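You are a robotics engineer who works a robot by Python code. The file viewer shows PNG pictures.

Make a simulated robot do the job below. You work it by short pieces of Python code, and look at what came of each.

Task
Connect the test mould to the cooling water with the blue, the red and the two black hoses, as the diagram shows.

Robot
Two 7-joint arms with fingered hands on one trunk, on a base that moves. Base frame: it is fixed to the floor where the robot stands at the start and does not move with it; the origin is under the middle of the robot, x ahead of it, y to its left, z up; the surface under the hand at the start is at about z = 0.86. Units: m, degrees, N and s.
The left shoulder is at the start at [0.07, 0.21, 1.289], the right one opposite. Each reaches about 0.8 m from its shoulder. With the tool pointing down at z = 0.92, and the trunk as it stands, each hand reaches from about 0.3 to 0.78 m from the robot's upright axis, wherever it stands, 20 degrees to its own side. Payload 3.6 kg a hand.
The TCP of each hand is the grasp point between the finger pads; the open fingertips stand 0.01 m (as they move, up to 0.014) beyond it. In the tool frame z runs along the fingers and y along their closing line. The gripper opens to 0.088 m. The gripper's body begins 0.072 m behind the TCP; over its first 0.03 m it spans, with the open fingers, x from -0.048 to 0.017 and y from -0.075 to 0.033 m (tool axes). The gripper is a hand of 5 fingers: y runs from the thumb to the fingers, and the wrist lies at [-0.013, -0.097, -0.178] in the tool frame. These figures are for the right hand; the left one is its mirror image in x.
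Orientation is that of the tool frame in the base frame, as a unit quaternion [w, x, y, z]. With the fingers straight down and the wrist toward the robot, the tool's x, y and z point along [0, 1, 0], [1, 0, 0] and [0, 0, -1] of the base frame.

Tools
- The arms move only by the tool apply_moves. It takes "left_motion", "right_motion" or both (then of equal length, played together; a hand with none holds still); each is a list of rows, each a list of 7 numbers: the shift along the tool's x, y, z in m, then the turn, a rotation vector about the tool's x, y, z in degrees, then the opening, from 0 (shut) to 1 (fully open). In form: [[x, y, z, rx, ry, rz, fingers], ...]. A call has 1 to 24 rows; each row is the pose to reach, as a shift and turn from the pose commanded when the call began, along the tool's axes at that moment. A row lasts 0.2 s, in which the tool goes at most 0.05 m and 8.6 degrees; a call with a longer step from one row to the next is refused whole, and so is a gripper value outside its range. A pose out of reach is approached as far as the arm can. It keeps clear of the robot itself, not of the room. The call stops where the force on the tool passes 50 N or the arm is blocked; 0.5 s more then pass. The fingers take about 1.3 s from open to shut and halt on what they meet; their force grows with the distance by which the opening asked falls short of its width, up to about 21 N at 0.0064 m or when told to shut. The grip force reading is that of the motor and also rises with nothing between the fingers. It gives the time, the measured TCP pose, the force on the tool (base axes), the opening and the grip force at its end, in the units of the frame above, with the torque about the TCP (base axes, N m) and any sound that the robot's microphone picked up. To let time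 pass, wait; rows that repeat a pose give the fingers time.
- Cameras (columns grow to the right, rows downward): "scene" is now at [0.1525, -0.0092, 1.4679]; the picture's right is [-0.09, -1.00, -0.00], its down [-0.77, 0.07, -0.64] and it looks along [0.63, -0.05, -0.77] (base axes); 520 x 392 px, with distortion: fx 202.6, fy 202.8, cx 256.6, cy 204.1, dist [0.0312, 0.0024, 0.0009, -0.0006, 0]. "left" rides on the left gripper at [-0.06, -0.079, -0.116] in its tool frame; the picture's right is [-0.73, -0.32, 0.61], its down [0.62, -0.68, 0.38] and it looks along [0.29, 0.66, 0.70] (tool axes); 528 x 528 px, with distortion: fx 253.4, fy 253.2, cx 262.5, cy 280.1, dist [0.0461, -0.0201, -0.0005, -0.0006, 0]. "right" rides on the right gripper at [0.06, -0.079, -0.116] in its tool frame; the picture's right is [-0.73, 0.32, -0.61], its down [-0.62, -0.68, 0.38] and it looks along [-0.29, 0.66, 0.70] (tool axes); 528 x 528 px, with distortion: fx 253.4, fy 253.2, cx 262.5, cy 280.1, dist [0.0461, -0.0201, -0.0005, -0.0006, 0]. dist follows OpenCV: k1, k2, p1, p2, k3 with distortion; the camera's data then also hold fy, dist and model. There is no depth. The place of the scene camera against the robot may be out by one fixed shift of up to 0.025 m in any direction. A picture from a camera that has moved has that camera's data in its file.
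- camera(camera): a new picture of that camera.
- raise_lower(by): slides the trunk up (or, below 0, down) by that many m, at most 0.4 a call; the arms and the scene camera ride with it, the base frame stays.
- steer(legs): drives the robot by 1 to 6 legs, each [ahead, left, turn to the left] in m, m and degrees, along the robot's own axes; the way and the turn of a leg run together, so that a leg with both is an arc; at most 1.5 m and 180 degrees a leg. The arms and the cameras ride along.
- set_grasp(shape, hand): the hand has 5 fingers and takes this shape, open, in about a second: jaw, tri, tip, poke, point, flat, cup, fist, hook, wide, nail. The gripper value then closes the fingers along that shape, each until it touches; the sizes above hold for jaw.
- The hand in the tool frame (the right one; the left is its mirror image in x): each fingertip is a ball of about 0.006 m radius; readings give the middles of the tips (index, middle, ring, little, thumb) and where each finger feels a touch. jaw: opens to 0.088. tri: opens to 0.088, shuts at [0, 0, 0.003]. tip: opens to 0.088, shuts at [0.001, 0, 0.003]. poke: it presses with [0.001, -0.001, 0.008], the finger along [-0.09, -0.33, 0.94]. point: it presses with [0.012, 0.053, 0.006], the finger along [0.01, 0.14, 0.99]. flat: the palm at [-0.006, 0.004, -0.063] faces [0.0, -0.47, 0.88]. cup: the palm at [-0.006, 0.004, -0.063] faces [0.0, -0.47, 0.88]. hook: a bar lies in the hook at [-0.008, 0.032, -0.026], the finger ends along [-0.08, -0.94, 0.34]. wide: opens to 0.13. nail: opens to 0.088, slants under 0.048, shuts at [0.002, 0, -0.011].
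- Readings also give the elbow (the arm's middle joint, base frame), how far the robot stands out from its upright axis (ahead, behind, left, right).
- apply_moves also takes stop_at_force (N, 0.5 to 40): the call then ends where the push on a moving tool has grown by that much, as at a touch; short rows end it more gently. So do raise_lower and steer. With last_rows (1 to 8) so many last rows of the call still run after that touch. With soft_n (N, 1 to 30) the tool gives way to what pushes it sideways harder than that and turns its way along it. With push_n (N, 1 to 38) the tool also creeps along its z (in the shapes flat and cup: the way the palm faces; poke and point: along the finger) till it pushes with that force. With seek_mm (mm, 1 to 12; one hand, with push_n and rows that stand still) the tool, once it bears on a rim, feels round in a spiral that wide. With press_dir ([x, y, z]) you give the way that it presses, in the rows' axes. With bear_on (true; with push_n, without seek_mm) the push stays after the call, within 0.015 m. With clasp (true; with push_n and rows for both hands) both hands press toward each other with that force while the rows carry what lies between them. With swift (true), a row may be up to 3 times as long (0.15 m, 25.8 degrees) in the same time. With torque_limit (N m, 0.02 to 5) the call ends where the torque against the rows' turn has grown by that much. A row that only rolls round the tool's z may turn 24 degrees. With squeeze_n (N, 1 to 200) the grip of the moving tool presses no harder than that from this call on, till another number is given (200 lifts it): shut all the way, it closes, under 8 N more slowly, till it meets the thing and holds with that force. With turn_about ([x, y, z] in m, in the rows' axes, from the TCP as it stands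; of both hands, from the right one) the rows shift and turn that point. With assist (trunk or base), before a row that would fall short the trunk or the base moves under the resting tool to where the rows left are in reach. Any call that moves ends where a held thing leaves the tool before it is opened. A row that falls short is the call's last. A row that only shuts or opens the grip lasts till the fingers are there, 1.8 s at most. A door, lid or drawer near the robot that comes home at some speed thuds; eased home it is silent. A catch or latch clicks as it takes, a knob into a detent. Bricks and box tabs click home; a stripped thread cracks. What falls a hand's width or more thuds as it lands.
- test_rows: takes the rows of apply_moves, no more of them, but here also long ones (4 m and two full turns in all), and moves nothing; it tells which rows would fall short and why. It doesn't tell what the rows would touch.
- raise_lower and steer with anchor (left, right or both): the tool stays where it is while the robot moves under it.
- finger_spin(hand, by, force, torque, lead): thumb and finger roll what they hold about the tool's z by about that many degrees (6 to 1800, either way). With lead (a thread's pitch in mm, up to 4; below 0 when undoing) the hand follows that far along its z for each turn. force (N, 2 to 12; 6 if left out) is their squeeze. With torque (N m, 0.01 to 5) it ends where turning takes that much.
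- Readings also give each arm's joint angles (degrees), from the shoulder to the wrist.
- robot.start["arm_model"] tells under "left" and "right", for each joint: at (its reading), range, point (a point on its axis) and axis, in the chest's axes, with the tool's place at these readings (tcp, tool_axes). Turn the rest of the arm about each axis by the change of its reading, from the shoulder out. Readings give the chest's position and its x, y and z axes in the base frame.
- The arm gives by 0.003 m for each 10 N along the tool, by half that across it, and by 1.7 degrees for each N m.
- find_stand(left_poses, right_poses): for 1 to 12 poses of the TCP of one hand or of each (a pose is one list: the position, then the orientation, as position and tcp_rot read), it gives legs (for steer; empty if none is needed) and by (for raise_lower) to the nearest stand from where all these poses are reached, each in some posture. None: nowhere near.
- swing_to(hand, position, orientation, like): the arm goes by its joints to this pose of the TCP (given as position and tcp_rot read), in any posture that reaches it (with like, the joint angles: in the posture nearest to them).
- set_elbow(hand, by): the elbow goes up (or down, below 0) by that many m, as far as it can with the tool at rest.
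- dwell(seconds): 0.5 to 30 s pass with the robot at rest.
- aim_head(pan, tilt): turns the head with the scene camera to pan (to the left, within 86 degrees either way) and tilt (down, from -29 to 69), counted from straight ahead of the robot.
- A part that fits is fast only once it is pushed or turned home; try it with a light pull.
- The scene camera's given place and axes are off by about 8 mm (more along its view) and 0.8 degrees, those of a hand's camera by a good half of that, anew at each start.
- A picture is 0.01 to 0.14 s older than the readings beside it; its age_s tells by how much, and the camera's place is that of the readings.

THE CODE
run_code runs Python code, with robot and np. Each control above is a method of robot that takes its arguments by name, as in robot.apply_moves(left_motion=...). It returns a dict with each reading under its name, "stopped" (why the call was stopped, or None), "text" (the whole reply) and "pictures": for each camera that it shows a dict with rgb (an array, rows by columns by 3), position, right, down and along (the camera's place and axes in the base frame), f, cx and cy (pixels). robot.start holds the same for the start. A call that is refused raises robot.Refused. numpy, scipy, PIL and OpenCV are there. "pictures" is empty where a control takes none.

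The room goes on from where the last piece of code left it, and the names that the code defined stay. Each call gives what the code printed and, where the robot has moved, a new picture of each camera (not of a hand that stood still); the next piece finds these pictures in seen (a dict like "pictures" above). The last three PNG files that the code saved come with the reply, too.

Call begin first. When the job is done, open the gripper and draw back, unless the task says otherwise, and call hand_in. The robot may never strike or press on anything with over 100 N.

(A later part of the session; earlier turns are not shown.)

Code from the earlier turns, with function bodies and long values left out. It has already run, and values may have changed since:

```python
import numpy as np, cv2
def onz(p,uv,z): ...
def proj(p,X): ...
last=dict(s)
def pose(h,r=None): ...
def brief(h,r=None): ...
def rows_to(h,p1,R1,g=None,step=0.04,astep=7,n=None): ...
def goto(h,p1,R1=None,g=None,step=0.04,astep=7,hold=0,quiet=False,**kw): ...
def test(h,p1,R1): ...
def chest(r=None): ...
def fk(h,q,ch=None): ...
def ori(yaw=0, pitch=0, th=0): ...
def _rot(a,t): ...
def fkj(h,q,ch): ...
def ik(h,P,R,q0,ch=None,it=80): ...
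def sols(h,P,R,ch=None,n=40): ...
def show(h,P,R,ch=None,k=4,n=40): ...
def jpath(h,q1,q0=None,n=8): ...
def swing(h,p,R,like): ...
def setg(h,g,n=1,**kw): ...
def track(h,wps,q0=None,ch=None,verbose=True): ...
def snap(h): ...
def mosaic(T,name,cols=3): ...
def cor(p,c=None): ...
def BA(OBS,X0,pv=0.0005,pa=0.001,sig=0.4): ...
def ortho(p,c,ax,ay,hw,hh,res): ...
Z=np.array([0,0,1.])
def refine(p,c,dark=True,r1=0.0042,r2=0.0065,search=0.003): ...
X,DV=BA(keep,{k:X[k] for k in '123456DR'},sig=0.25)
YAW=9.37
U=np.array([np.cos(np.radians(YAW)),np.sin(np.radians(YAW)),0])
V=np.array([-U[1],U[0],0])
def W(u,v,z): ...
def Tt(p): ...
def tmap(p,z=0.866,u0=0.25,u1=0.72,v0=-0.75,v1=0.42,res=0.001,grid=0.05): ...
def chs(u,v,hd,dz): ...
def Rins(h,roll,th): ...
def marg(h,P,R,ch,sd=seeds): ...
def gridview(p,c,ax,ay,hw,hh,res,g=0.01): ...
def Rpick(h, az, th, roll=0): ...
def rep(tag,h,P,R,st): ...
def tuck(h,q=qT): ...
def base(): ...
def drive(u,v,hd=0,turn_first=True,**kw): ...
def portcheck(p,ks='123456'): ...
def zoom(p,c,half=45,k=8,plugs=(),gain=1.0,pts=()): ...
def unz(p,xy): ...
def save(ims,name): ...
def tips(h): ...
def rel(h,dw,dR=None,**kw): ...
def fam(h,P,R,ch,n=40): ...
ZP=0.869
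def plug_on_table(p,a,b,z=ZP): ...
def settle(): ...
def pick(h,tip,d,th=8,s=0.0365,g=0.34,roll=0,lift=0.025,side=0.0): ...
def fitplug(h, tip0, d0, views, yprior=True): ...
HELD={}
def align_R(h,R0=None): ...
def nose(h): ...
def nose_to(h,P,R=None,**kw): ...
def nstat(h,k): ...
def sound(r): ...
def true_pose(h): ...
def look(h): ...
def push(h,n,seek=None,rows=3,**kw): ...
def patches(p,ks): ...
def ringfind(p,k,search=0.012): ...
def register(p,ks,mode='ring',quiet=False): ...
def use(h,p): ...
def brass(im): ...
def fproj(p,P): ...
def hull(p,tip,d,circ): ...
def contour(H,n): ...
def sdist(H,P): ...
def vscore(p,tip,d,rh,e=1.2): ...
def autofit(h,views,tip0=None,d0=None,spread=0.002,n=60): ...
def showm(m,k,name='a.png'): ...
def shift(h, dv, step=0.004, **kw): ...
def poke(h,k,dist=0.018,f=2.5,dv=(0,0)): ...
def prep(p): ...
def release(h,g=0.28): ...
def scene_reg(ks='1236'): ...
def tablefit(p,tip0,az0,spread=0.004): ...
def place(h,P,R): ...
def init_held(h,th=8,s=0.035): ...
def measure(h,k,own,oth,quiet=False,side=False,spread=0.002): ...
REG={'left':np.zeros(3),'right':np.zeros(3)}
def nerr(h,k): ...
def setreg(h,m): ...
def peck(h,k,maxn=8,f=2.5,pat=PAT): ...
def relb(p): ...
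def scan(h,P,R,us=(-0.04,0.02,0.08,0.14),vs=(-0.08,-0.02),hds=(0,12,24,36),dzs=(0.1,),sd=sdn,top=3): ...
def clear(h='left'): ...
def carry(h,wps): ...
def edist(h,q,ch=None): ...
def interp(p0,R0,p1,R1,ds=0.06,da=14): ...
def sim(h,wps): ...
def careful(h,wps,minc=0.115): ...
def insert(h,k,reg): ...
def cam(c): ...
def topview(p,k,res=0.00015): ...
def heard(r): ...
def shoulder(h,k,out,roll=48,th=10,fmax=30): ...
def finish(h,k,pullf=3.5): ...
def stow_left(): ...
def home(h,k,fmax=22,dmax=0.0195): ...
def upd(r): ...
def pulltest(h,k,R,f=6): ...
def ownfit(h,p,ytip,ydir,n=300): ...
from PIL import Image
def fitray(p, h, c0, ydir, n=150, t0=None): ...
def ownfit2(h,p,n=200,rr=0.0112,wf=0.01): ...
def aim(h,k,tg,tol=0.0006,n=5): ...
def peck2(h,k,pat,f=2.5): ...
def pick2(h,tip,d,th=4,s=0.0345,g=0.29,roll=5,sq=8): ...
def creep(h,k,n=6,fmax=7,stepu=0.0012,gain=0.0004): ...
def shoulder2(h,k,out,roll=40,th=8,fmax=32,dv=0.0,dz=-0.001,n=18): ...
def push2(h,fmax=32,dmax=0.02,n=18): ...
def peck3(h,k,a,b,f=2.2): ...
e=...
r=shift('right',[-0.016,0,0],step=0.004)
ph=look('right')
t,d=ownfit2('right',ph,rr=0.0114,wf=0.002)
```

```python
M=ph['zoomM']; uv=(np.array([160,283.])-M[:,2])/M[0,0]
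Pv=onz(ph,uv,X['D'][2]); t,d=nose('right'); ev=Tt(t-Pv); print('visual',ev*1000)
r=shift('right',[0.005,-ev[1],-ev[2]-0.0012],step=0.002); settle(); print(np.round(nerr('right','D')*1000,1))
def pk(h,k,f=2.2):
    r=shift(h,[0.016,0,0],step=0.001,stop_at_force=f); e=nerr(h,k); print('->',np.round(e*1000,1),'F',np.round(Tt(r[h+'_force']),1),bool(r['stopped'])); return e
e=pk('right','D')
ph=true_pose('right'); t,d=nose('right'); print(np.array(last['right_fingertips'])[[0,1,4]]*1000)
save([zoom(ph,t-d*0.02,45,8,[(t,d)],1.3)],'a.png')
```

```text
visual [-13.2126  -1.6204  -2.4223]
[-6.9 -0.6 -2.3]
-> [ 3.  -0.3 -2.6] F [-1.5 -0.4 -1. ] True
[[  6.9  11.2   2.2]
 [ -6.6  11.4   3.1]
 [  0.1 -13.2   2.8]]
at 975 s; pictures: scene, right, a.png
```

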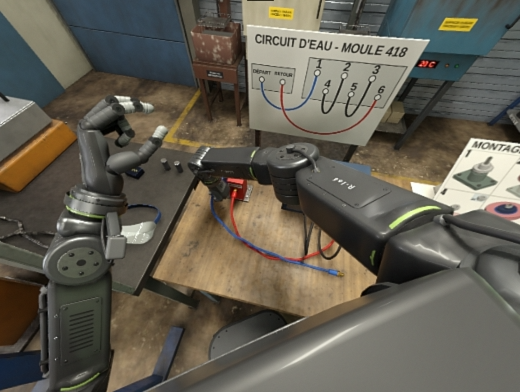

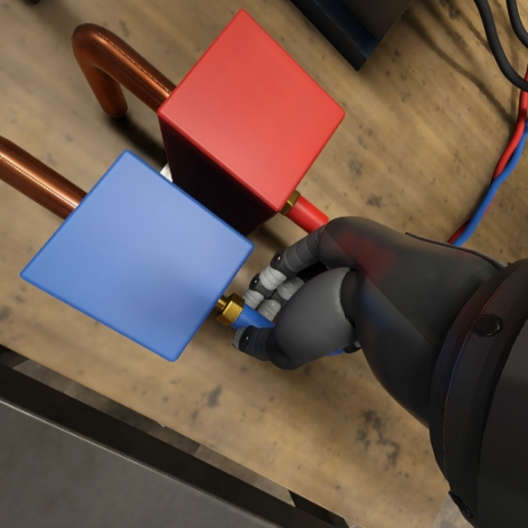

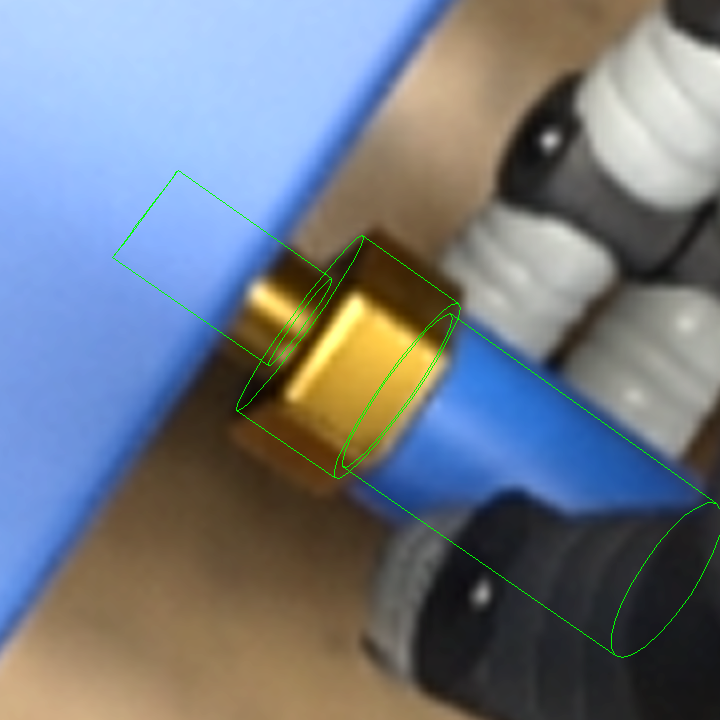

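```python
e,F,s_=creep('right','D',9,7.5)
ph=true_pose('right'); t,d=nose('right'); print(np.array(last['right_fingertips'])[[0,1,4]]*1000)
save([zoom(ph,t-d*0.02,45,8,[(t,d)],1.3)],'a.png')
```

```text
push [ 4.1  0.5 -2.1] F [-2.6 -0.9 -0.4] T  w 0.0107 [] 
  push [ 4.2  0.6 -2.1] F [-3.3 -0.7 -0.3] T  w 0.0107 [] 
  push [ 6.6  0.  -2. ] F [-4.6 -1.  -0.2] T  w 0.0107 [] 
  push [ 6.7  0.2 -3.4] F [-5.6 -0.3 -0.7] T  w 0.0107 [] 
  push [ 6.8  0.2 -3.5] F [-5.2 -0.4 -1.7] T  w 0.0107 [] 
  push [ 8.4 -0.2 -2.7] F [-5.1 -0.7  0.4] T  w 0.0108 [] 
  push [ 9.6 -0.8 -3.1] F [-6.  -0.9 -0.8] T  w 0.0107 [] 
  push [ 9.9 -1.  -3.1] F [-7.7 -1.2 -0.9] T  w 0.0107 [] 
[[  7.4   9.5   2.9]
 [ -8.3  10.1   2.9]
 [ -0.5 -12.6   2.3]]
at 979 s; pictures: scene, right, a.png
```

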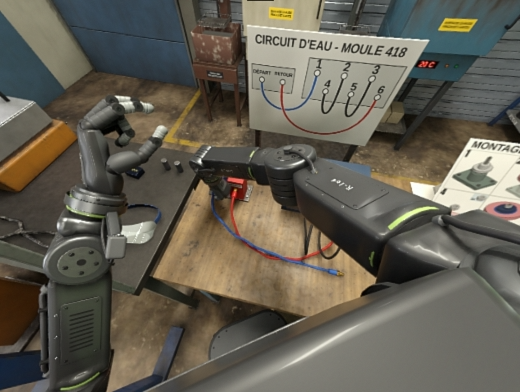

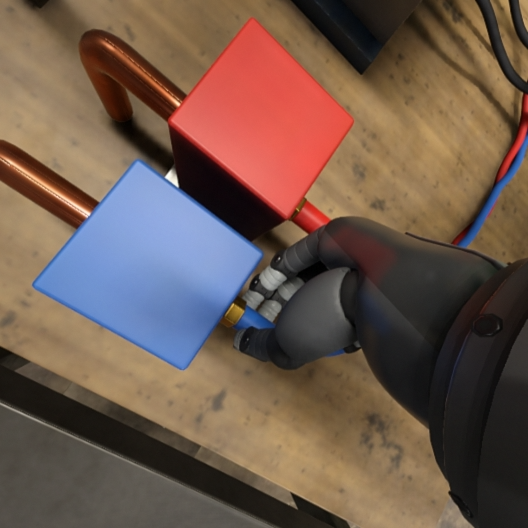

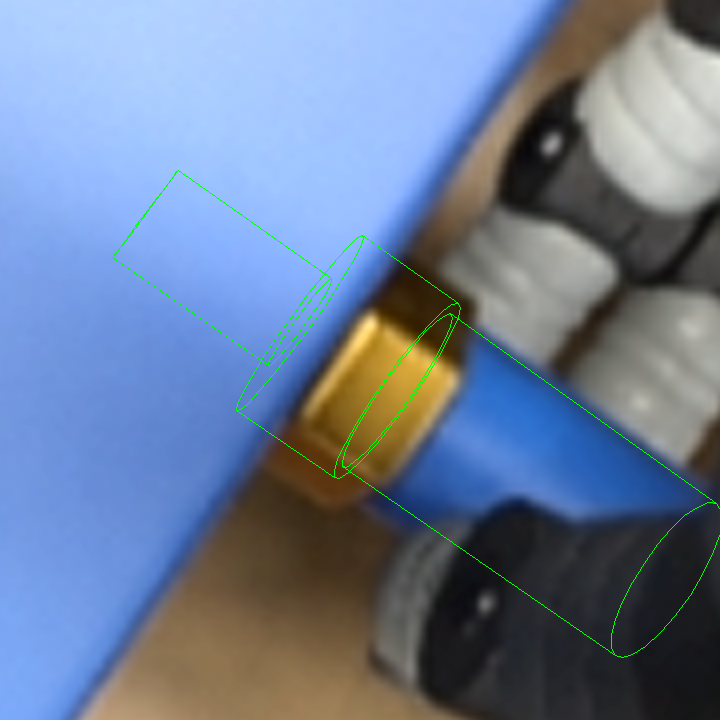

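```python
ok=home('right','D',fmax=20.5,dmax=0.018); print(ok)
print(np.array(last['right_fingertips'])[[0,1,4]]*1000,last.get('right_touch'))
if ok: finish('right','D',pullf=4)
else:
    r=shift('right',[-0.004,0,0],step=0.002); r=setg('right',0.3,2,squeeze_n=12); print(np.round(Tt(r['right_force']),1))
    r=shift('right',Tt(-pose('right')[1][:,2]*0.03)+[-0.03,0,0.005],step=0.008,stop_at_force=6); print(r['stopped'])
ph=look('right')
save([zoom(ph,X['D']-U*0.015,45,8,[(X['D']-REG['right']+U*0.014,U)],1.5),topview(ph,'D')],'a.png')
```

```text
push [10.8 -0.3 -3.6] F [-9.4  0.9  0.5] w 0.0095 [] 
  push [12.8 -1.3 -2.4] F [-11.1  -0.4   0.2] w 0.0101 [] 
  push [13.3 -1.2 -3.2] F [-12.9  -1.8  -0.3] w 0.0096 [] 
  push [15.3 -1.  -3.8] F [-16.   -1.6  -1. ] w 0.0099 [] 
   SOUND 984.5 ['heard: snap']
  push [18.4 -0.3 -2.2] F [-14.4  -1.6  -0.4] w 0.0084 ['heard: snap'] 
True
[[  6.6   8.6   3. ]
 [ -5.8   9.2   2.9]
 [ -1.8 -12.1   2.8]] [[0.0067, 0.006, 0.0031], [-0.0058, 0.007, 0.0033], None, None, [-0.002, -0.0095, 0.002]]
seat [-15.3  -2.    0.5] []
pull [7.5 1.2 1.6] [-4.9 -1.  -0.2] []
released None []
at 998 s; pictures: scene, right, a.png
```

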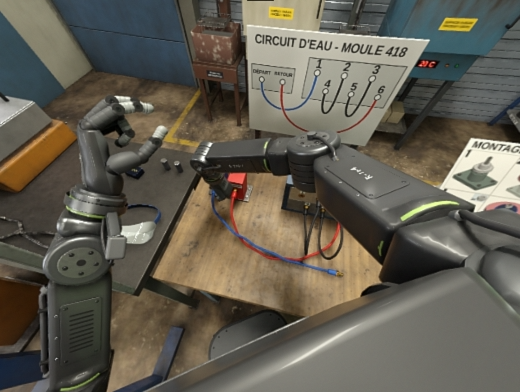

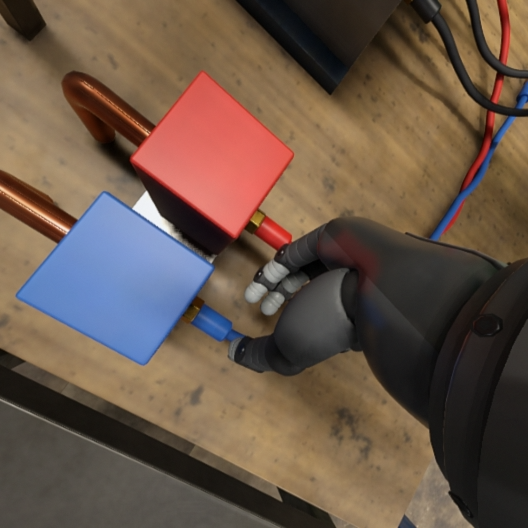

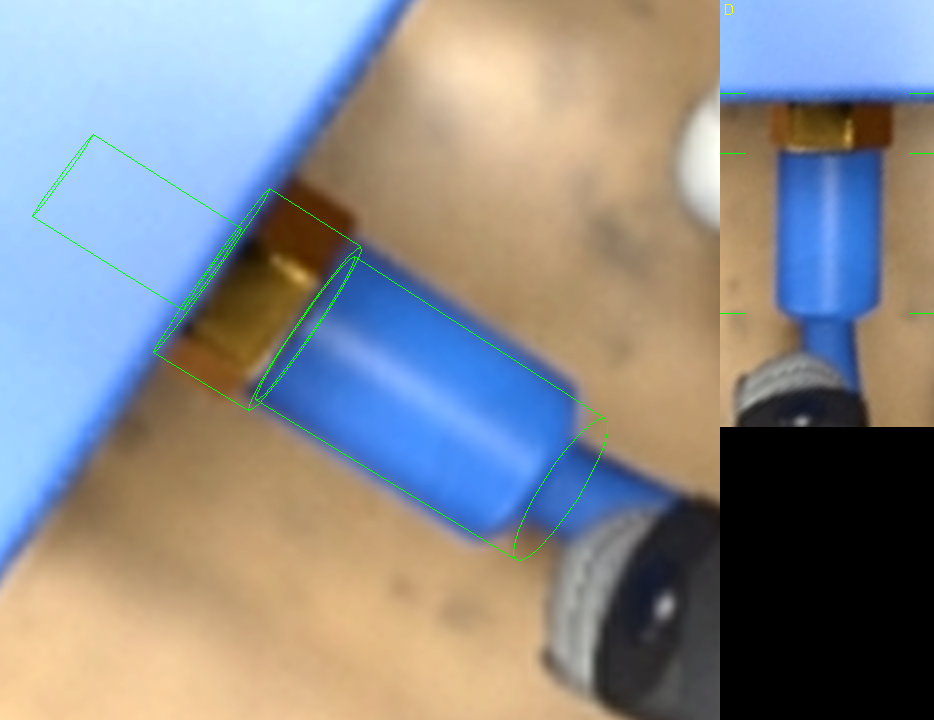

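```python
r=shift('right',[-0.02,-0.01,0.05],step=0.015,stop_at_force=8)
wps=[(W(0.55,0.15,1.12),Rins('right',50,6)),(W(0.48,-0.05,1.14),Rpick('right',10,6,55))]
track('right',interp(*pose('right'),*wps[0])+interp(*wps[0],*wps[1]))
for P,R in wps: r=goto('right',P,R,step=0.03,astep=7)
ph=look('right'); ps=cam('scene')
Image.fromarray(ph['rgb']).resize((1056,1056),Image.BICUBIC).save('a.png')
```

```text
[  83.   26. -109.   91. -103.   68.   17.] m13 elb [ 0.58 -0.    1.35] wr [0.51 0.26 1.24]
   [  87.   36. -108.  106. -106.   66.   22.] m15 elb [ 0.59 -0.05  1.37] wr [0.5  0.21 1.28]
   [  90.   46. -107.  119. -108.   65.   25.] m16 elb [ 0.6  -0.1   1.38] wr [0.5  0.16 1.31]
   [  91.   56. -109.  129. -110.   64.   22.] m15 elb [ 0.6  -0.16  1.39] wr [0.49 0.1  1.31]
   [  92.   68. -111.  138. -112.   63.   17.] m6 elb [ 0.58 -0.22  1.39] wr [0.49 0.05 1.31]
  no ik [0.491 0.081 1.135]
right p [0.5203 0.2368 1.1192] F [0.4, 0.4, 0.2] T [-0.03, 0.01, 0.0] w 0.0233 gf 0.0 q [88.8, 46.2, -105.1, 118.8, -107.6, 65.8, 24.0] stop None
right p [0.494  0.0918 1.1331] F [-0.6, 0.2, -0.2] T [0.0, 0.0, -0.01] w 0.0233 gf 0.1 q [89.2, 79.3, -109.3, 144.1, -112.6, 62.5, 8.9] stop None
  !! err 0.0645 3.1 None
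at 1005 s; pictures: scene, right, a.png
```

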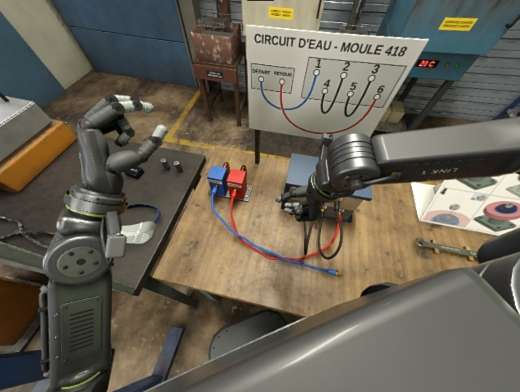

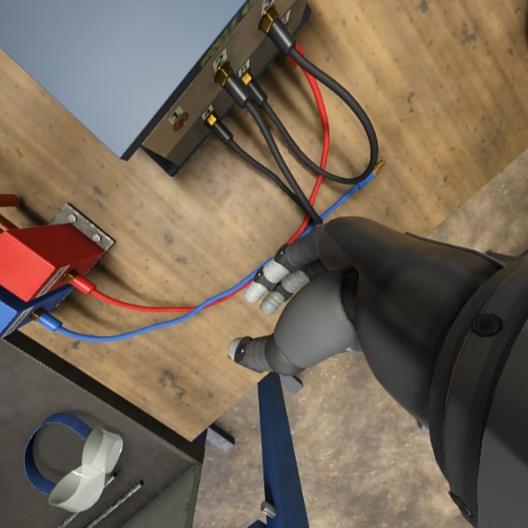

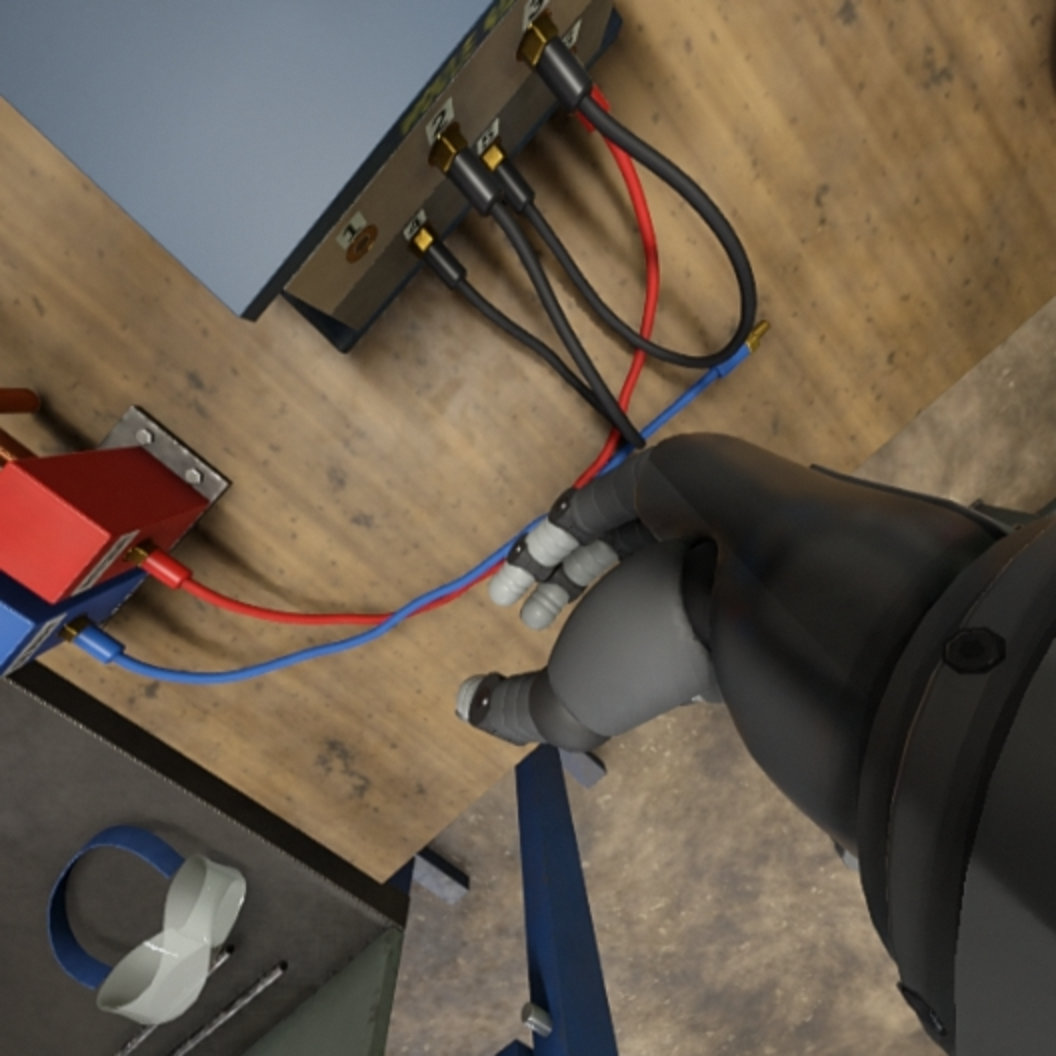

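```python
a=onz(ph,[382,161],ZP); b=onz(ph,[359,186],ZP); az=np.degrees(np.arctan2((a-b)@V,(a-b)@U)); print(Tt(a),Tt(b),az)
for z in (0.92,0.94): print('loop B apex',z,Tt(onz(ph,[368,172],z)),'loop A apex',Tt(onz(ph,[320,222],z)))
def famL(P,R,ch,n=25):
    o=sols('left',P,R,ch,n); out={}
    for m,q,pts in o:
        if q[1]>100 or q[2]>10 or q[0]<-30: continue
        key='neg' if q[5]<0 else 'pos'
        if key not in out: out[key]=(round(m),np.round(q).astype(int).tolist(),np.round(Tt(pts[3]),2).tolist())
    return out
c=a-(a-b)/np.linalg.norm(a-b)*0.035
for st in [(-0.04,-0.40,10),(0.0,-0.40,10),(0.04,-0.42,10),(0.11,-0.42,10),(0.11,-0.36,0),(0.0,-0.36,0)]:
    print(st,'pick',famL(c,Rpick('left',az,4,5),chs(*st,0.1)),'\n     ins',famL(X['1']-U*0.025,Rins('left',32,6),chs(*st,0.1)))
```

```text
[ 0.4504 -0.2199  0.869 ] [ 0.4474 -0.1741  0.869 ] -86.18879969237187
loop B apex 0.92 [ 0.4659 -0.1755  0.92  ] loop A apex [ 0.4625 -0.089   0.92  ]
loop B apex 0.94 [ 0.4709 -0.1676  0.94  ] loop A apex [ 0.4676 -0.0859  0.94  ]
(-0.04, -0.4, 10) pick {'neg': (36, [38, 30, -73, 77, 23, -45, 57], [0.14, -0.02, 1.17]), 'pos': (2, [25, 25, -51, 77, -162, 50, -139], [0.11, -0.05, 1.14])} 
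     ins {}
(0.0, -0.4, 10) pick {'neg': (33, [34, 36, -74, 87, 18, -48, 63], [0.16, -0.0, 1.17])} 
     ins {}
(0.04, -0.42, 10) pick {'neg': (38, [53, 42, -106, 94, 13, -43, 91], [0.23, 0.02, 1.24])} 
     ins {'pos': (23, [75, 22, -113, 32, -79, 58, -84], [0.33, -0.06, 1.3]), 'neg': (22, [74, 22, -111, 32, 100, -59, 96], [0.33, -0.06, 1.3])}
(0.11, -0.42, 10) pick {'neg': (32, [24, 50, -76, 106, 5, -49, 76], [0.19, 0.03, 1.19])} 
     ins {'neg': (14, [64, 42, -86, 68, 70, -67, 113], [0.33, 0.02, 1.28]), 'pos': (4, [92, 31, -143, 68, -71, 41, -67], [0.38, -0.01, 1.38])}
(0.11, -0.36, 0) pick {'neg': (25, [-19, 24, -22, 111, -3, -56, 39], [0.11, -0.04, 1.11])} 
     ins {'neg': (19, [70, 54, -100, 84, 72, -62, 131], [0.36, 0.08, 1.31]), 'pos': (0, [97, 42, -147, 84, -85, 39, -46], [0.42, 0.04, 1.4])}
(0.0, -0.36, 0) pick {'neg': (32, [47, 43, -98, 94, 13, -49, 93], [0.24, 0.04, 1.22])} 
     ins {'pos': (26, [78, 29, -121, 41, -75, 55, -74], [0.34, -0.02, 1.32]), 'neg': (15, [81, 27, -132, 41, 115, -52, 104], [0.34, -0.03, 1.33])}
at 1005 s; pictures: none, as the robot has not moved
```

```python
drive(0.0,-0.25,10)
print(Tt(pose('right')[0]))
qs=[3,13,-21,125,60,-12,2]
p,T,pts,_=fkj('right',qs,chest()); u_,_,vt=np.linalg.svd(T); Rs=u_@vt; print(Tt(p),np.round([Tt(x) for x in pts],2))
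```

```text
base [ 0.0023 -0.2427 10.23  ] None elbows [0.0643 0.0326 1.0931] [ 0.2466 -0.7196  1.3817]
[ 0.3901 -0.3783  1.1338]
[ 0.4703 -0.171   1.2915] [[ 0.1  -0.38  1.39]
 [ 0.11 -0.44  1.39]
 [ 0.12 -0.46  1.3 ]
 [ 0.16 -0.49  1.09]
 [ 0.24 -0.44  1.12]
 [ 0.37 -0.33  1.22]
 [ 0.4  -0.29  1.25]]
at 1009 s; pictures: scene, right, left
```

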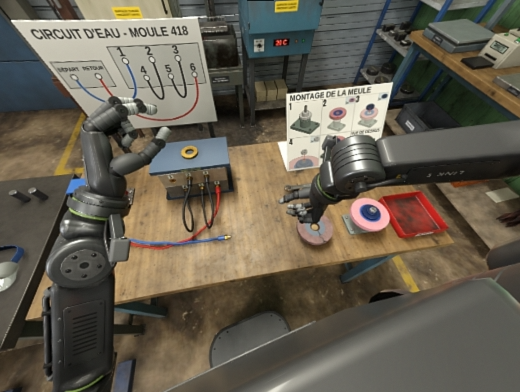

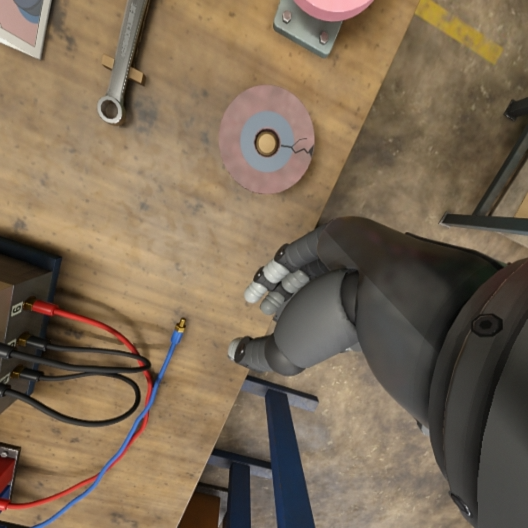

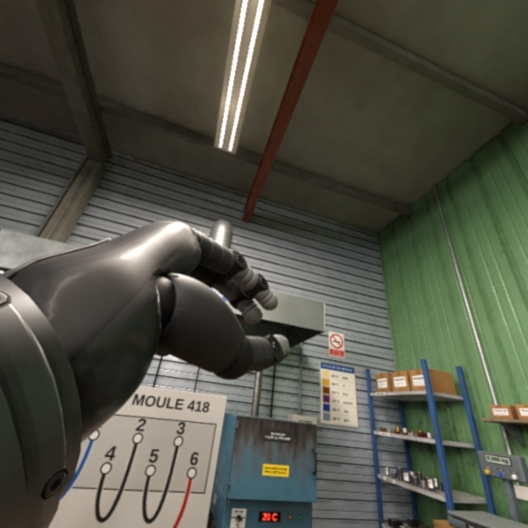

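```python
phA=ph; phB=look('right')
for z in (0.90,0.92,0.94): print(z,'B',Tt(onz(phB,[150,364],z)),Tt(onz(phA,[366,174],z)),' A',Tt(onz(phB,[139,395],z)),Tt(onz(phA,[320,222],z)))
print('plug',Tt(onz(phB,[183,318],ZP)),Tt(onz(phB,[175,346],ZP)))
qs=[3,16,0,125,20,-12,2]
jpath('right',qs)
```

```text
0.9 B [ 0.4713 -0.1398  0.9   ] [ 0.4609 -0.1799  0.9   ]  A [ 0.4715 -0.0751  0.9   ] [ 0.4573 -0.0921  0.9   ]
0.92 B [ 0.4687 -0.1558  0.92  ] [ 0.4659 -0.1722  0.92  ]  A [ 0.4688 -0.0946  0.92  ] [ 0.4625 -0.089   0.92  ]
0.94 B [ 0.466  -0.1718  0.94  ] [ 0.4708 -0.1644  0.94  ]  A [ 0.4661 -0.114   0.94  ] [ 0.4676 -0.0859  0.94  ]
plug [ 0.4493 -0.2207  0.869 ] [ 0.4457 -0.1644  0.869 ]
  tcp [ 0.44 -0.31  1.13] elb [ 0.36 -0.67  1.38] wr [ 0.4  -0.39  1.32]
  tcp [ 0.39 -0.22  1.16] elb [ 0.39 -0.64  1.36] wr [ 0.41 -0.35  1.32]
  tcp [ 0.35 -0.15  1.23] elb [ 0.41 -0.61  1.32] wr [ 0.41 -0.31  1.33]
  tcp [ 0.34 -0.1   1.32] elb [ 0.42 -0.57  1.27] wr [ 0.42 -0.29  1.33]
  tcp [ 0.39 -0.09  1.4 ] elb [ 0.4  -0.54  1.22] wr [ 0.43 -0.28  1.34]
  tcp [ 0.47 -0.11  1.43] elb [ 0.37 -0.52  1.17] wr [ 0.44 -0.28  1.33]
  tcp [ 0.57 -0.17  1.4 ] elb [ 0.32 -0.5   1.13] wr [ 0.46 -0.31  1.3 ]
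  tcp [ 0.63 -0.25  1.31] elb [ 0.25 -0.48  1.1 ] wr [ 0.47 -0.36  1.25]
at 1009 s; pictures: scene
```

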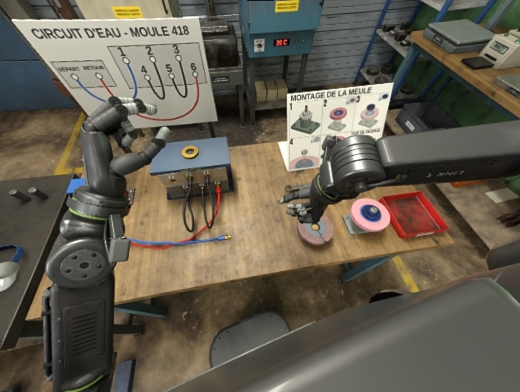

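```python
drive(0.0,-0.41,10)
Rt=Rpick('left',-86,4,-25); print(np.round([Tt(Rt[:,i]) for i in range(3)],2))
wps=[(W(0.42,-0.2,1.17),ori(YAW-10,65,0)),(W(0.405,-0.18,0.93),Rt)]
sim('left',wps)
```

```text
base [-0.0005 -0.4104 10.33  ] None elbows [ 0.0608 -0.134   1.0928] [ 0.2425 -0.8836  1.3836]
[[-0.04  1.   -0.06]
 [ 0.9   0.06  0.42]
 [ 0.43 -0.04 -0.9 ]]
   [ -2.  17. -18. 137.  60. -12.  -5.] clear 0.555 [ 0.03 -0.11  1.1 ]
   [ -8.  20. -15. 137.  56. -10. -10.] clear 0.539 [ 0.  -0.1  1.1]
   [-13.  22. -13. 136.  51.  -8. -14.] clear 0.535 [-0.03 -0.1   1.11]
   [-18.  21. -10. 134.  45.  -6. -19.] clear 0.542 [-0.05 -0.1   1.11]
   [-21.  18.  -9. 130.  39.  -3. -25.] clear 0.556 [-0.06 -0.12  1.11]
   [-23.  14.  -7. 127.  37.  -8. -25.] clear 0.576 [-0.07 -0.14  1.11]
   [-24.   9.  -5. 123.  35. -14. -26.] clear 0.579 [-0.07 -0.17  1.1 ]
   [-24.   4.  -3. 119.  31. -19. -26.] clear 0.582 [-0.07 -0.19  1.1 ]
   [-23.  -1.  -1. 113.  27. -23. -26.] clear 0.584 [-0.06 -0.21  1.1 ]
   [-20.  -5.   2. 107.  22. -28. -26.] clear 0.586 [-0.04 -0.23  1.1 ]
at 1012 s; pictures: scene, right, left
```

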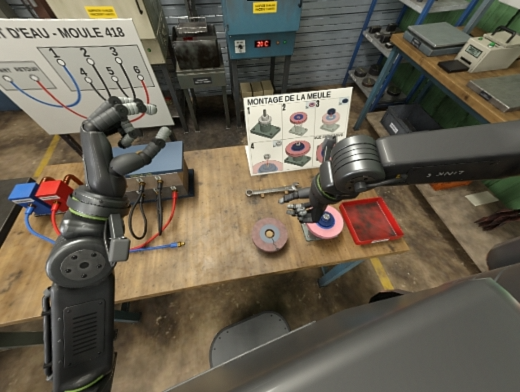

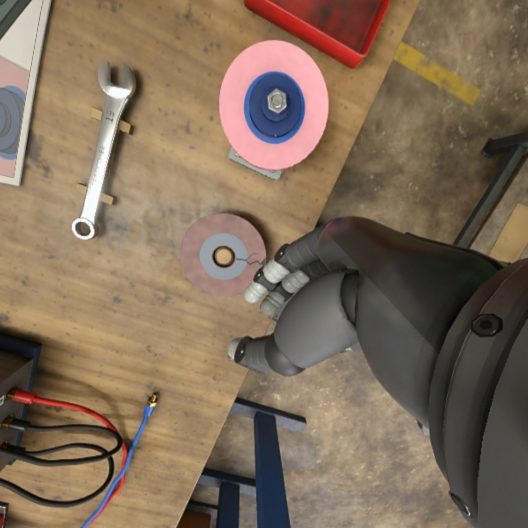

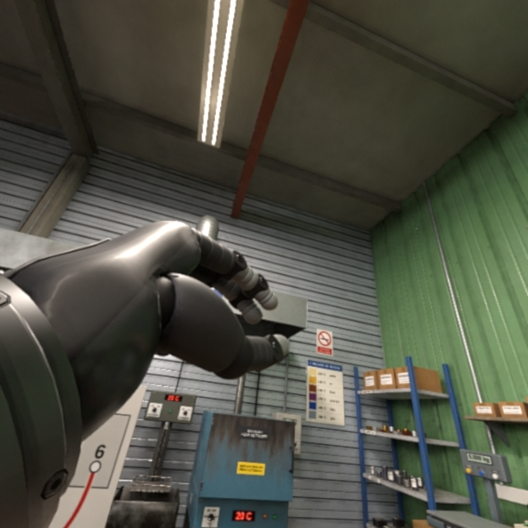

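```python
r=goto('left',*wps[0],g=0.29,step=0.035,astep=7)
upd(robot.set_elbow(hand='left',by=0.06)); print(Tt(last['left_elbow']))
r=goto('left',W(0.405,-0.18,0.92),Rt,step=0.03,astep=7)
pl=look('left'); c=W(0.448,-0.19,ZP); print(proj(pl,c))
save([zoom(pl,c,80,6,[],1.2)],'a.png')
```

```text
left p [ 0.446  -0.1307  1.1681] F [-0.3, 0.2, 0.4] T [-0.03, 0.03, -0.03] w 0.0257 gf 0.2 q [-22.0, 19.2, -9.0, 130.1, 37.4, -2.5, -22.7] stop None
[-0.0575 -0.0597  1.1285]
left p [ 0.4314 -0.1075  0.9216] F [-0.3, 1.1, 0.3] T [-0.01, -0.01, -0.02] w 0.0257 gf 0.0 q [-5.8, 36.6, -39.5, 105.3, -35.5, -33.4, 74.8] stop None
  !! err 0.0051 0.4 None
[319.0308 322.2642]
at 1019 s; pictures: scene, left, a.png
```

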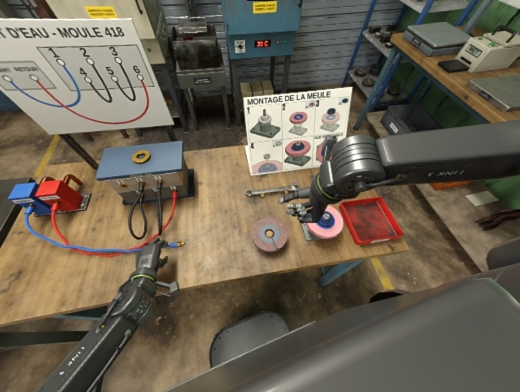

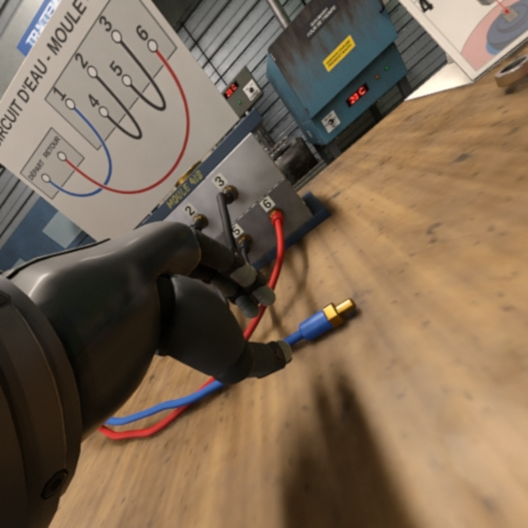

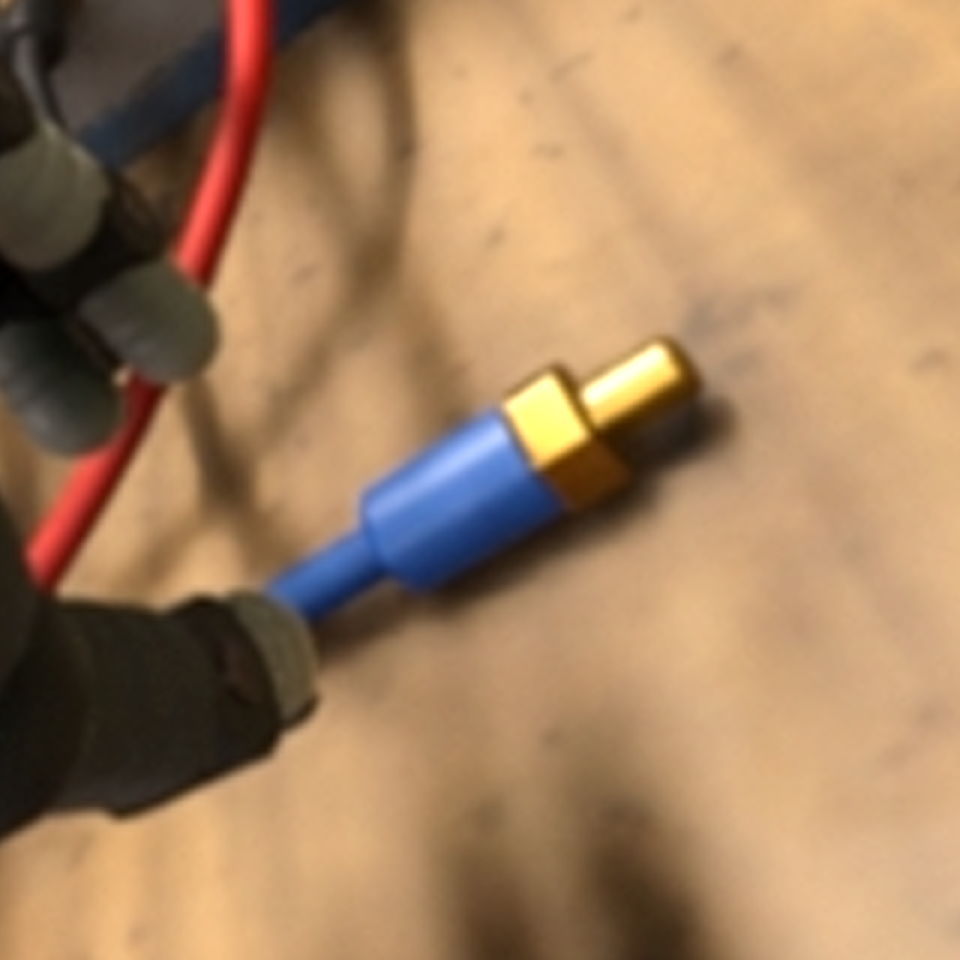

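```python
a=onz(pl,unz(pl,[688,362]),ZP); b=onz(pl,unz(pl,[390,540]),ZP); az=np.degrees(np.arctan2((a-b)@V,(a-b)@U)); print(Tt(a),az)
tipT,dT=tablefit(pl,a,az,0.0015); az=np.degrees(np.arctan2(dT@V,dT@U))
R=Rpick('left',az,4,-22); c=tipT-dT*0.034-R@np.array([0,-0.0005,0.003])
r=goto('left',c-R[:,2]*0.04+Z*0.008,R,g=0.29,step=0.01,quiet=True); look('left')
r=goto('left',c+Z*0.012-U*0.002,R,step=0.004,stop_at_force=4,quiet=True); pl=look('left'); e=Tt(c-pose('left')[0]); print(e*1000,r['stopped'],np.round(Tt(r['left_force']),1))
if not r['stopped']:
    r=shift('left',[e[0],e[1]*0.7,-0.016],step=0.0012,stop_at_force=2.5); pl=true_pose('left'); print(tips('left'),r.get('left_touch'),np.round(Tt(r['left_force']),1))
save([zoom(pl,tipT-dT*0.03,60,7,[(tipT,dT)],1.4)],'a.png')
```

```text
[ 0.4472 -0.2214  0.869 ] -91.31709204020441
table plug [ 0.4484 -0.2215  0.869 ] az -89.6 score 0.2
[  1.7008   3.0266 -10.2935] None [ 0.5 -0.1  0.1]
[[ 0.4637 -0.1958  0.8805]
 [ 0.4646 -0.1814  0.8811]
 [ 0.4283 -0.1882  0.8665]] [None, None, None, None, [-0.0028, -0.0225, 0.01]] [ 0.  -0.5  0.6]
at 1026 s; pictures: scene, left, a.png
```

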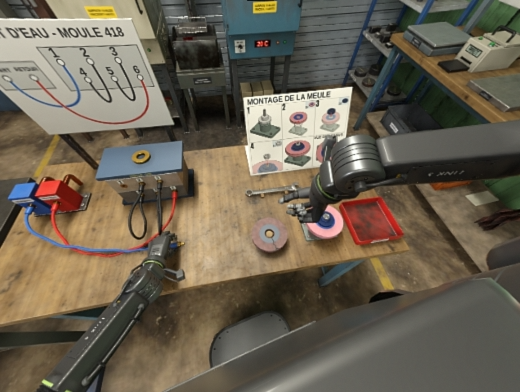

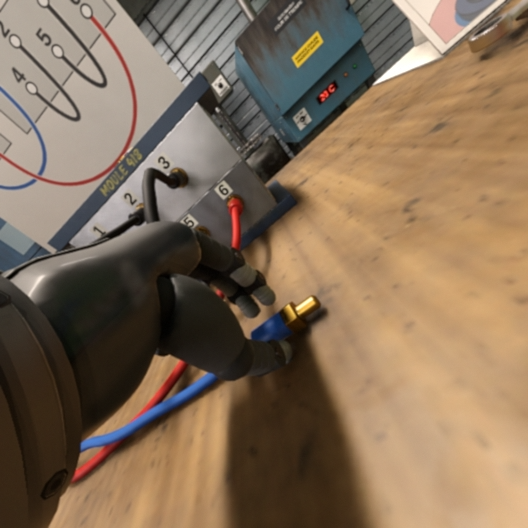

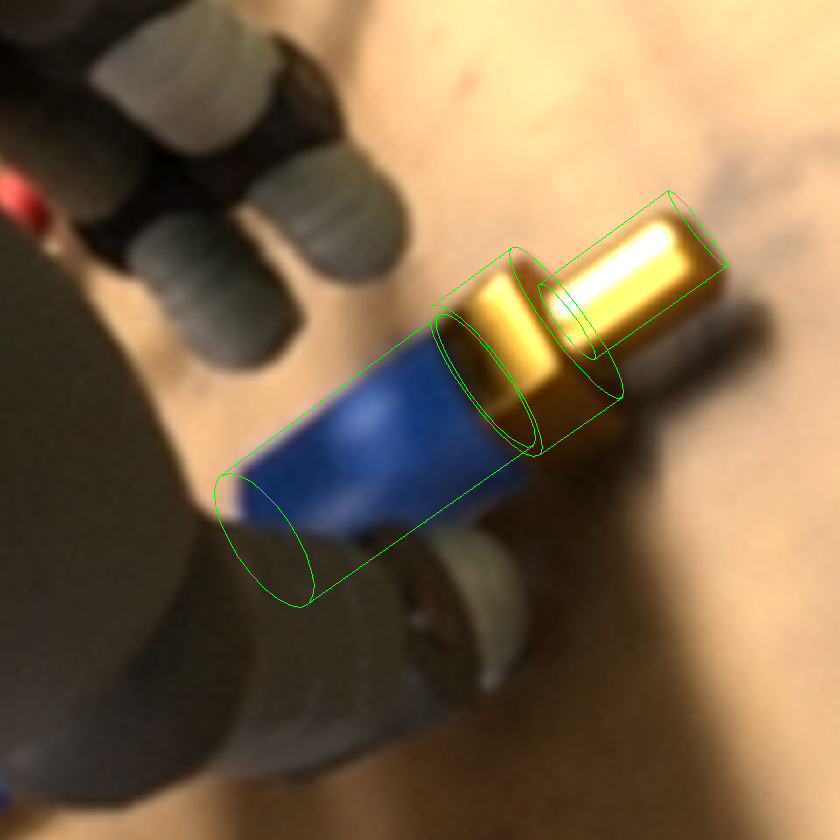

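```python
r=setg('left',0.2,1); r=shift('left',[0,0,-0.006],step=0.001,stop_at_force=2.5); true_pose('left'); print(tips('left'),r.get('left_touch'))
r=setg('left',0,2,squeeze_n=6); true_pose('left'); print(r['left_grip_width'],tips('left'),r.get('left_touch'))
if r['left_grip_width']>0.007:
    r=shift('left',[-0.055,0.008,0.002],step=0.006,stop_at_force=None) if False else shift('left',[-0.055,0.008,0.002],step=0.006)
    print(r['stopped'],r['left_grip_width'],r.get('left_touch'))
    r=shift('left',[0,0,-0.006],step=0.001,stop_at_force=2); r=setg('left',0.32,2); r=shift('left',[0,0,0.045],step=0.012)
    r=goto('left',W(0.39,-0.165,0.92),Rpick('left',-95,4,5),step=0.02)
pl=look('left')
save([zoom(pl,W(0.393,-0.185,ZP),80,6,[],1.2)],'a.png')
```

```text
[[ 0.4628 -0.1959  0.8813]
 [ 0.4613 -0.1813  0.8784]
 [ 0.4319 -0.1883  0.8683]] [None, [0.0078, 0.0111, 0.0067], None, None, None]
0.0053 [[ 0.4536 -0.1959  0.88  ]
 [ 0.4566 -0.1816  0.879 ]
 [ 0.4396 -0.1878  0.8738]] [[-0.0097, 0.005, 0.0071], [0.0058, 0.0058, 0.0084], None, None, [-0.0002, -0.0059, 0.0052]]
at 1030 s; pictures: scene, left, a.png
```

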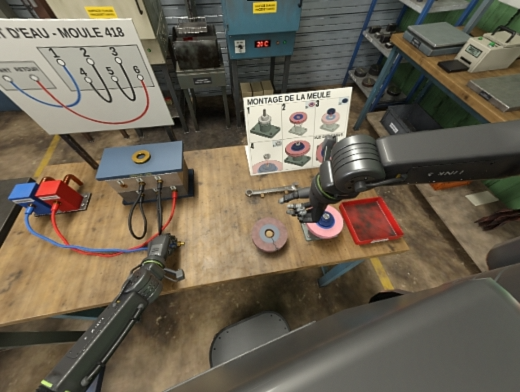

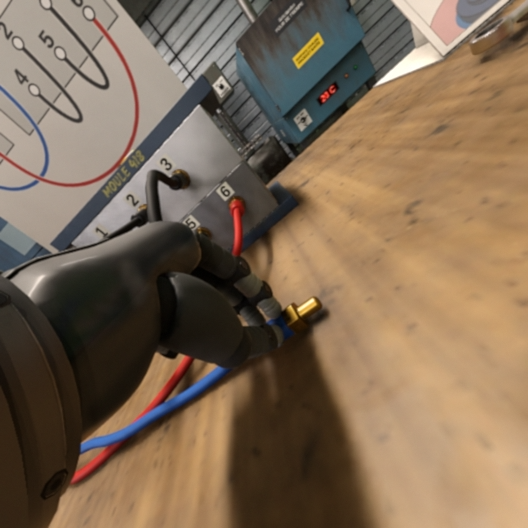

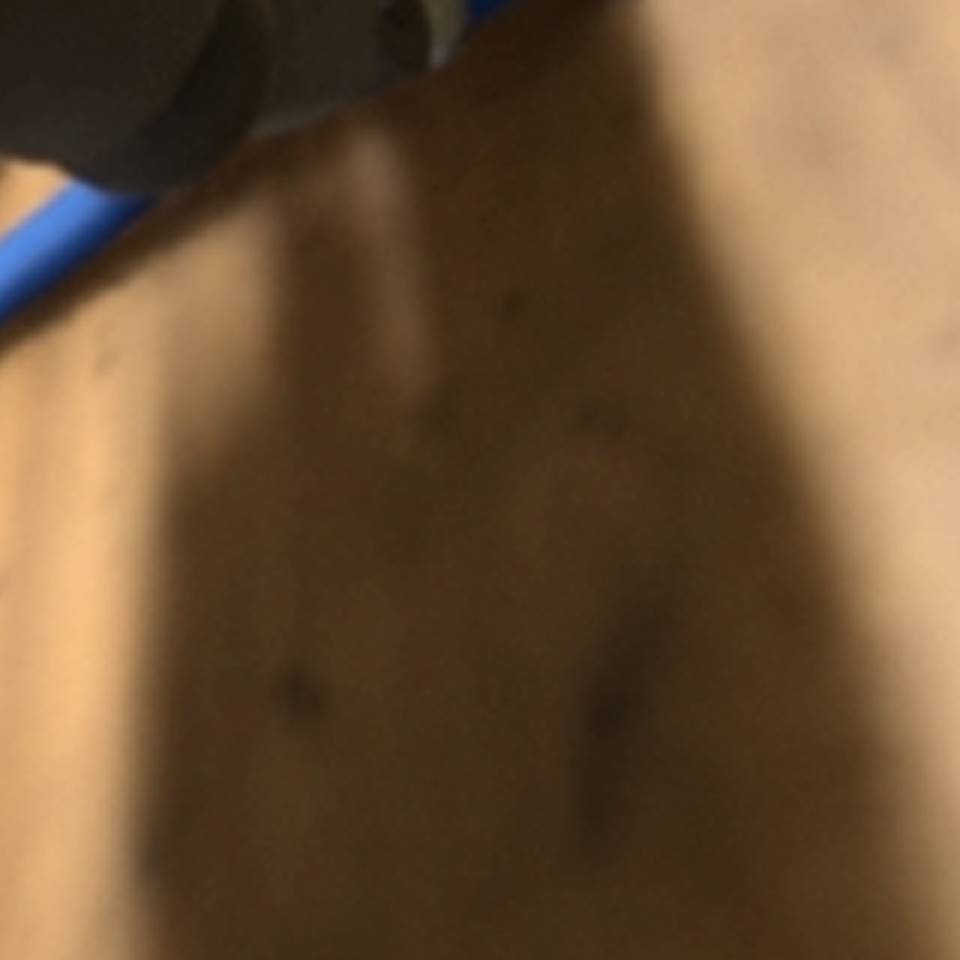

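```python
r=setg('left',0.29,2); R=Rpick('left',az,4,-10); p=pose('left')[0]
c=tipT-dT*0.034-R@np.array([0,-0.0005,0.003])
r=goto('left',c+Z*0.008,R,step=0.003,astep=3,quiet=True); print(np.round(Tt(r['left_force']),1))
r=shift('left',[0,0,-0.012],step=0.001,stop_at_force=2.5); true_pose('left'); print(tips('left'),r.get('left_touch'),np.round(Tt(r['left_force']),1))
r=setg('left',0,2,squeeze_n=6); pl=true_pose('left'); print(r['left_grip_width'],tips('left'),r.get('left_touch'))
if r['left_grip_width']>0.008:
    r=shift('left',[-0.055,0.008,0.003],step=0.006)
    print(r['stopped'],r['left_grip_width'],r.get('left_touch'))
pl=look('left'); tp,tR=pose('left')
save([zoom(pl,tp-tR[:,0]*0.01,55,8,[],1.5)],'a.png')
```

```text
[-1.   0.2  0. ]
[[ 0.4682 -0.195   0.8747]
 [ 0.4674 -0.1795  0.8741]
 [ 0.4304 -0.1875  0.8684]] [None, None, None, None, [-0.0024, -0.0225, 0.01]] [-1.1  0.3  2.1]
0.0081 [[ 0.46   -0.1946  0.8718]
 [ 0.4602 -0.1797  0.8704]
 [ 0.4364 -0.1865  0.8684]] [[-0.0071, 0.0071, 0.004], [0.008, 0.0075, 0.0037], None, None, [-0.0002, -0.0097, 0.004]]
None 0.0078 [[-0.0079, 0.0066, 0.0043], [0.008, 0.0071, 0.0039], None, None, [0.0012, -0.0086, 0.0044]]
at 1041 s; pictures: scene, left, a.png
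```

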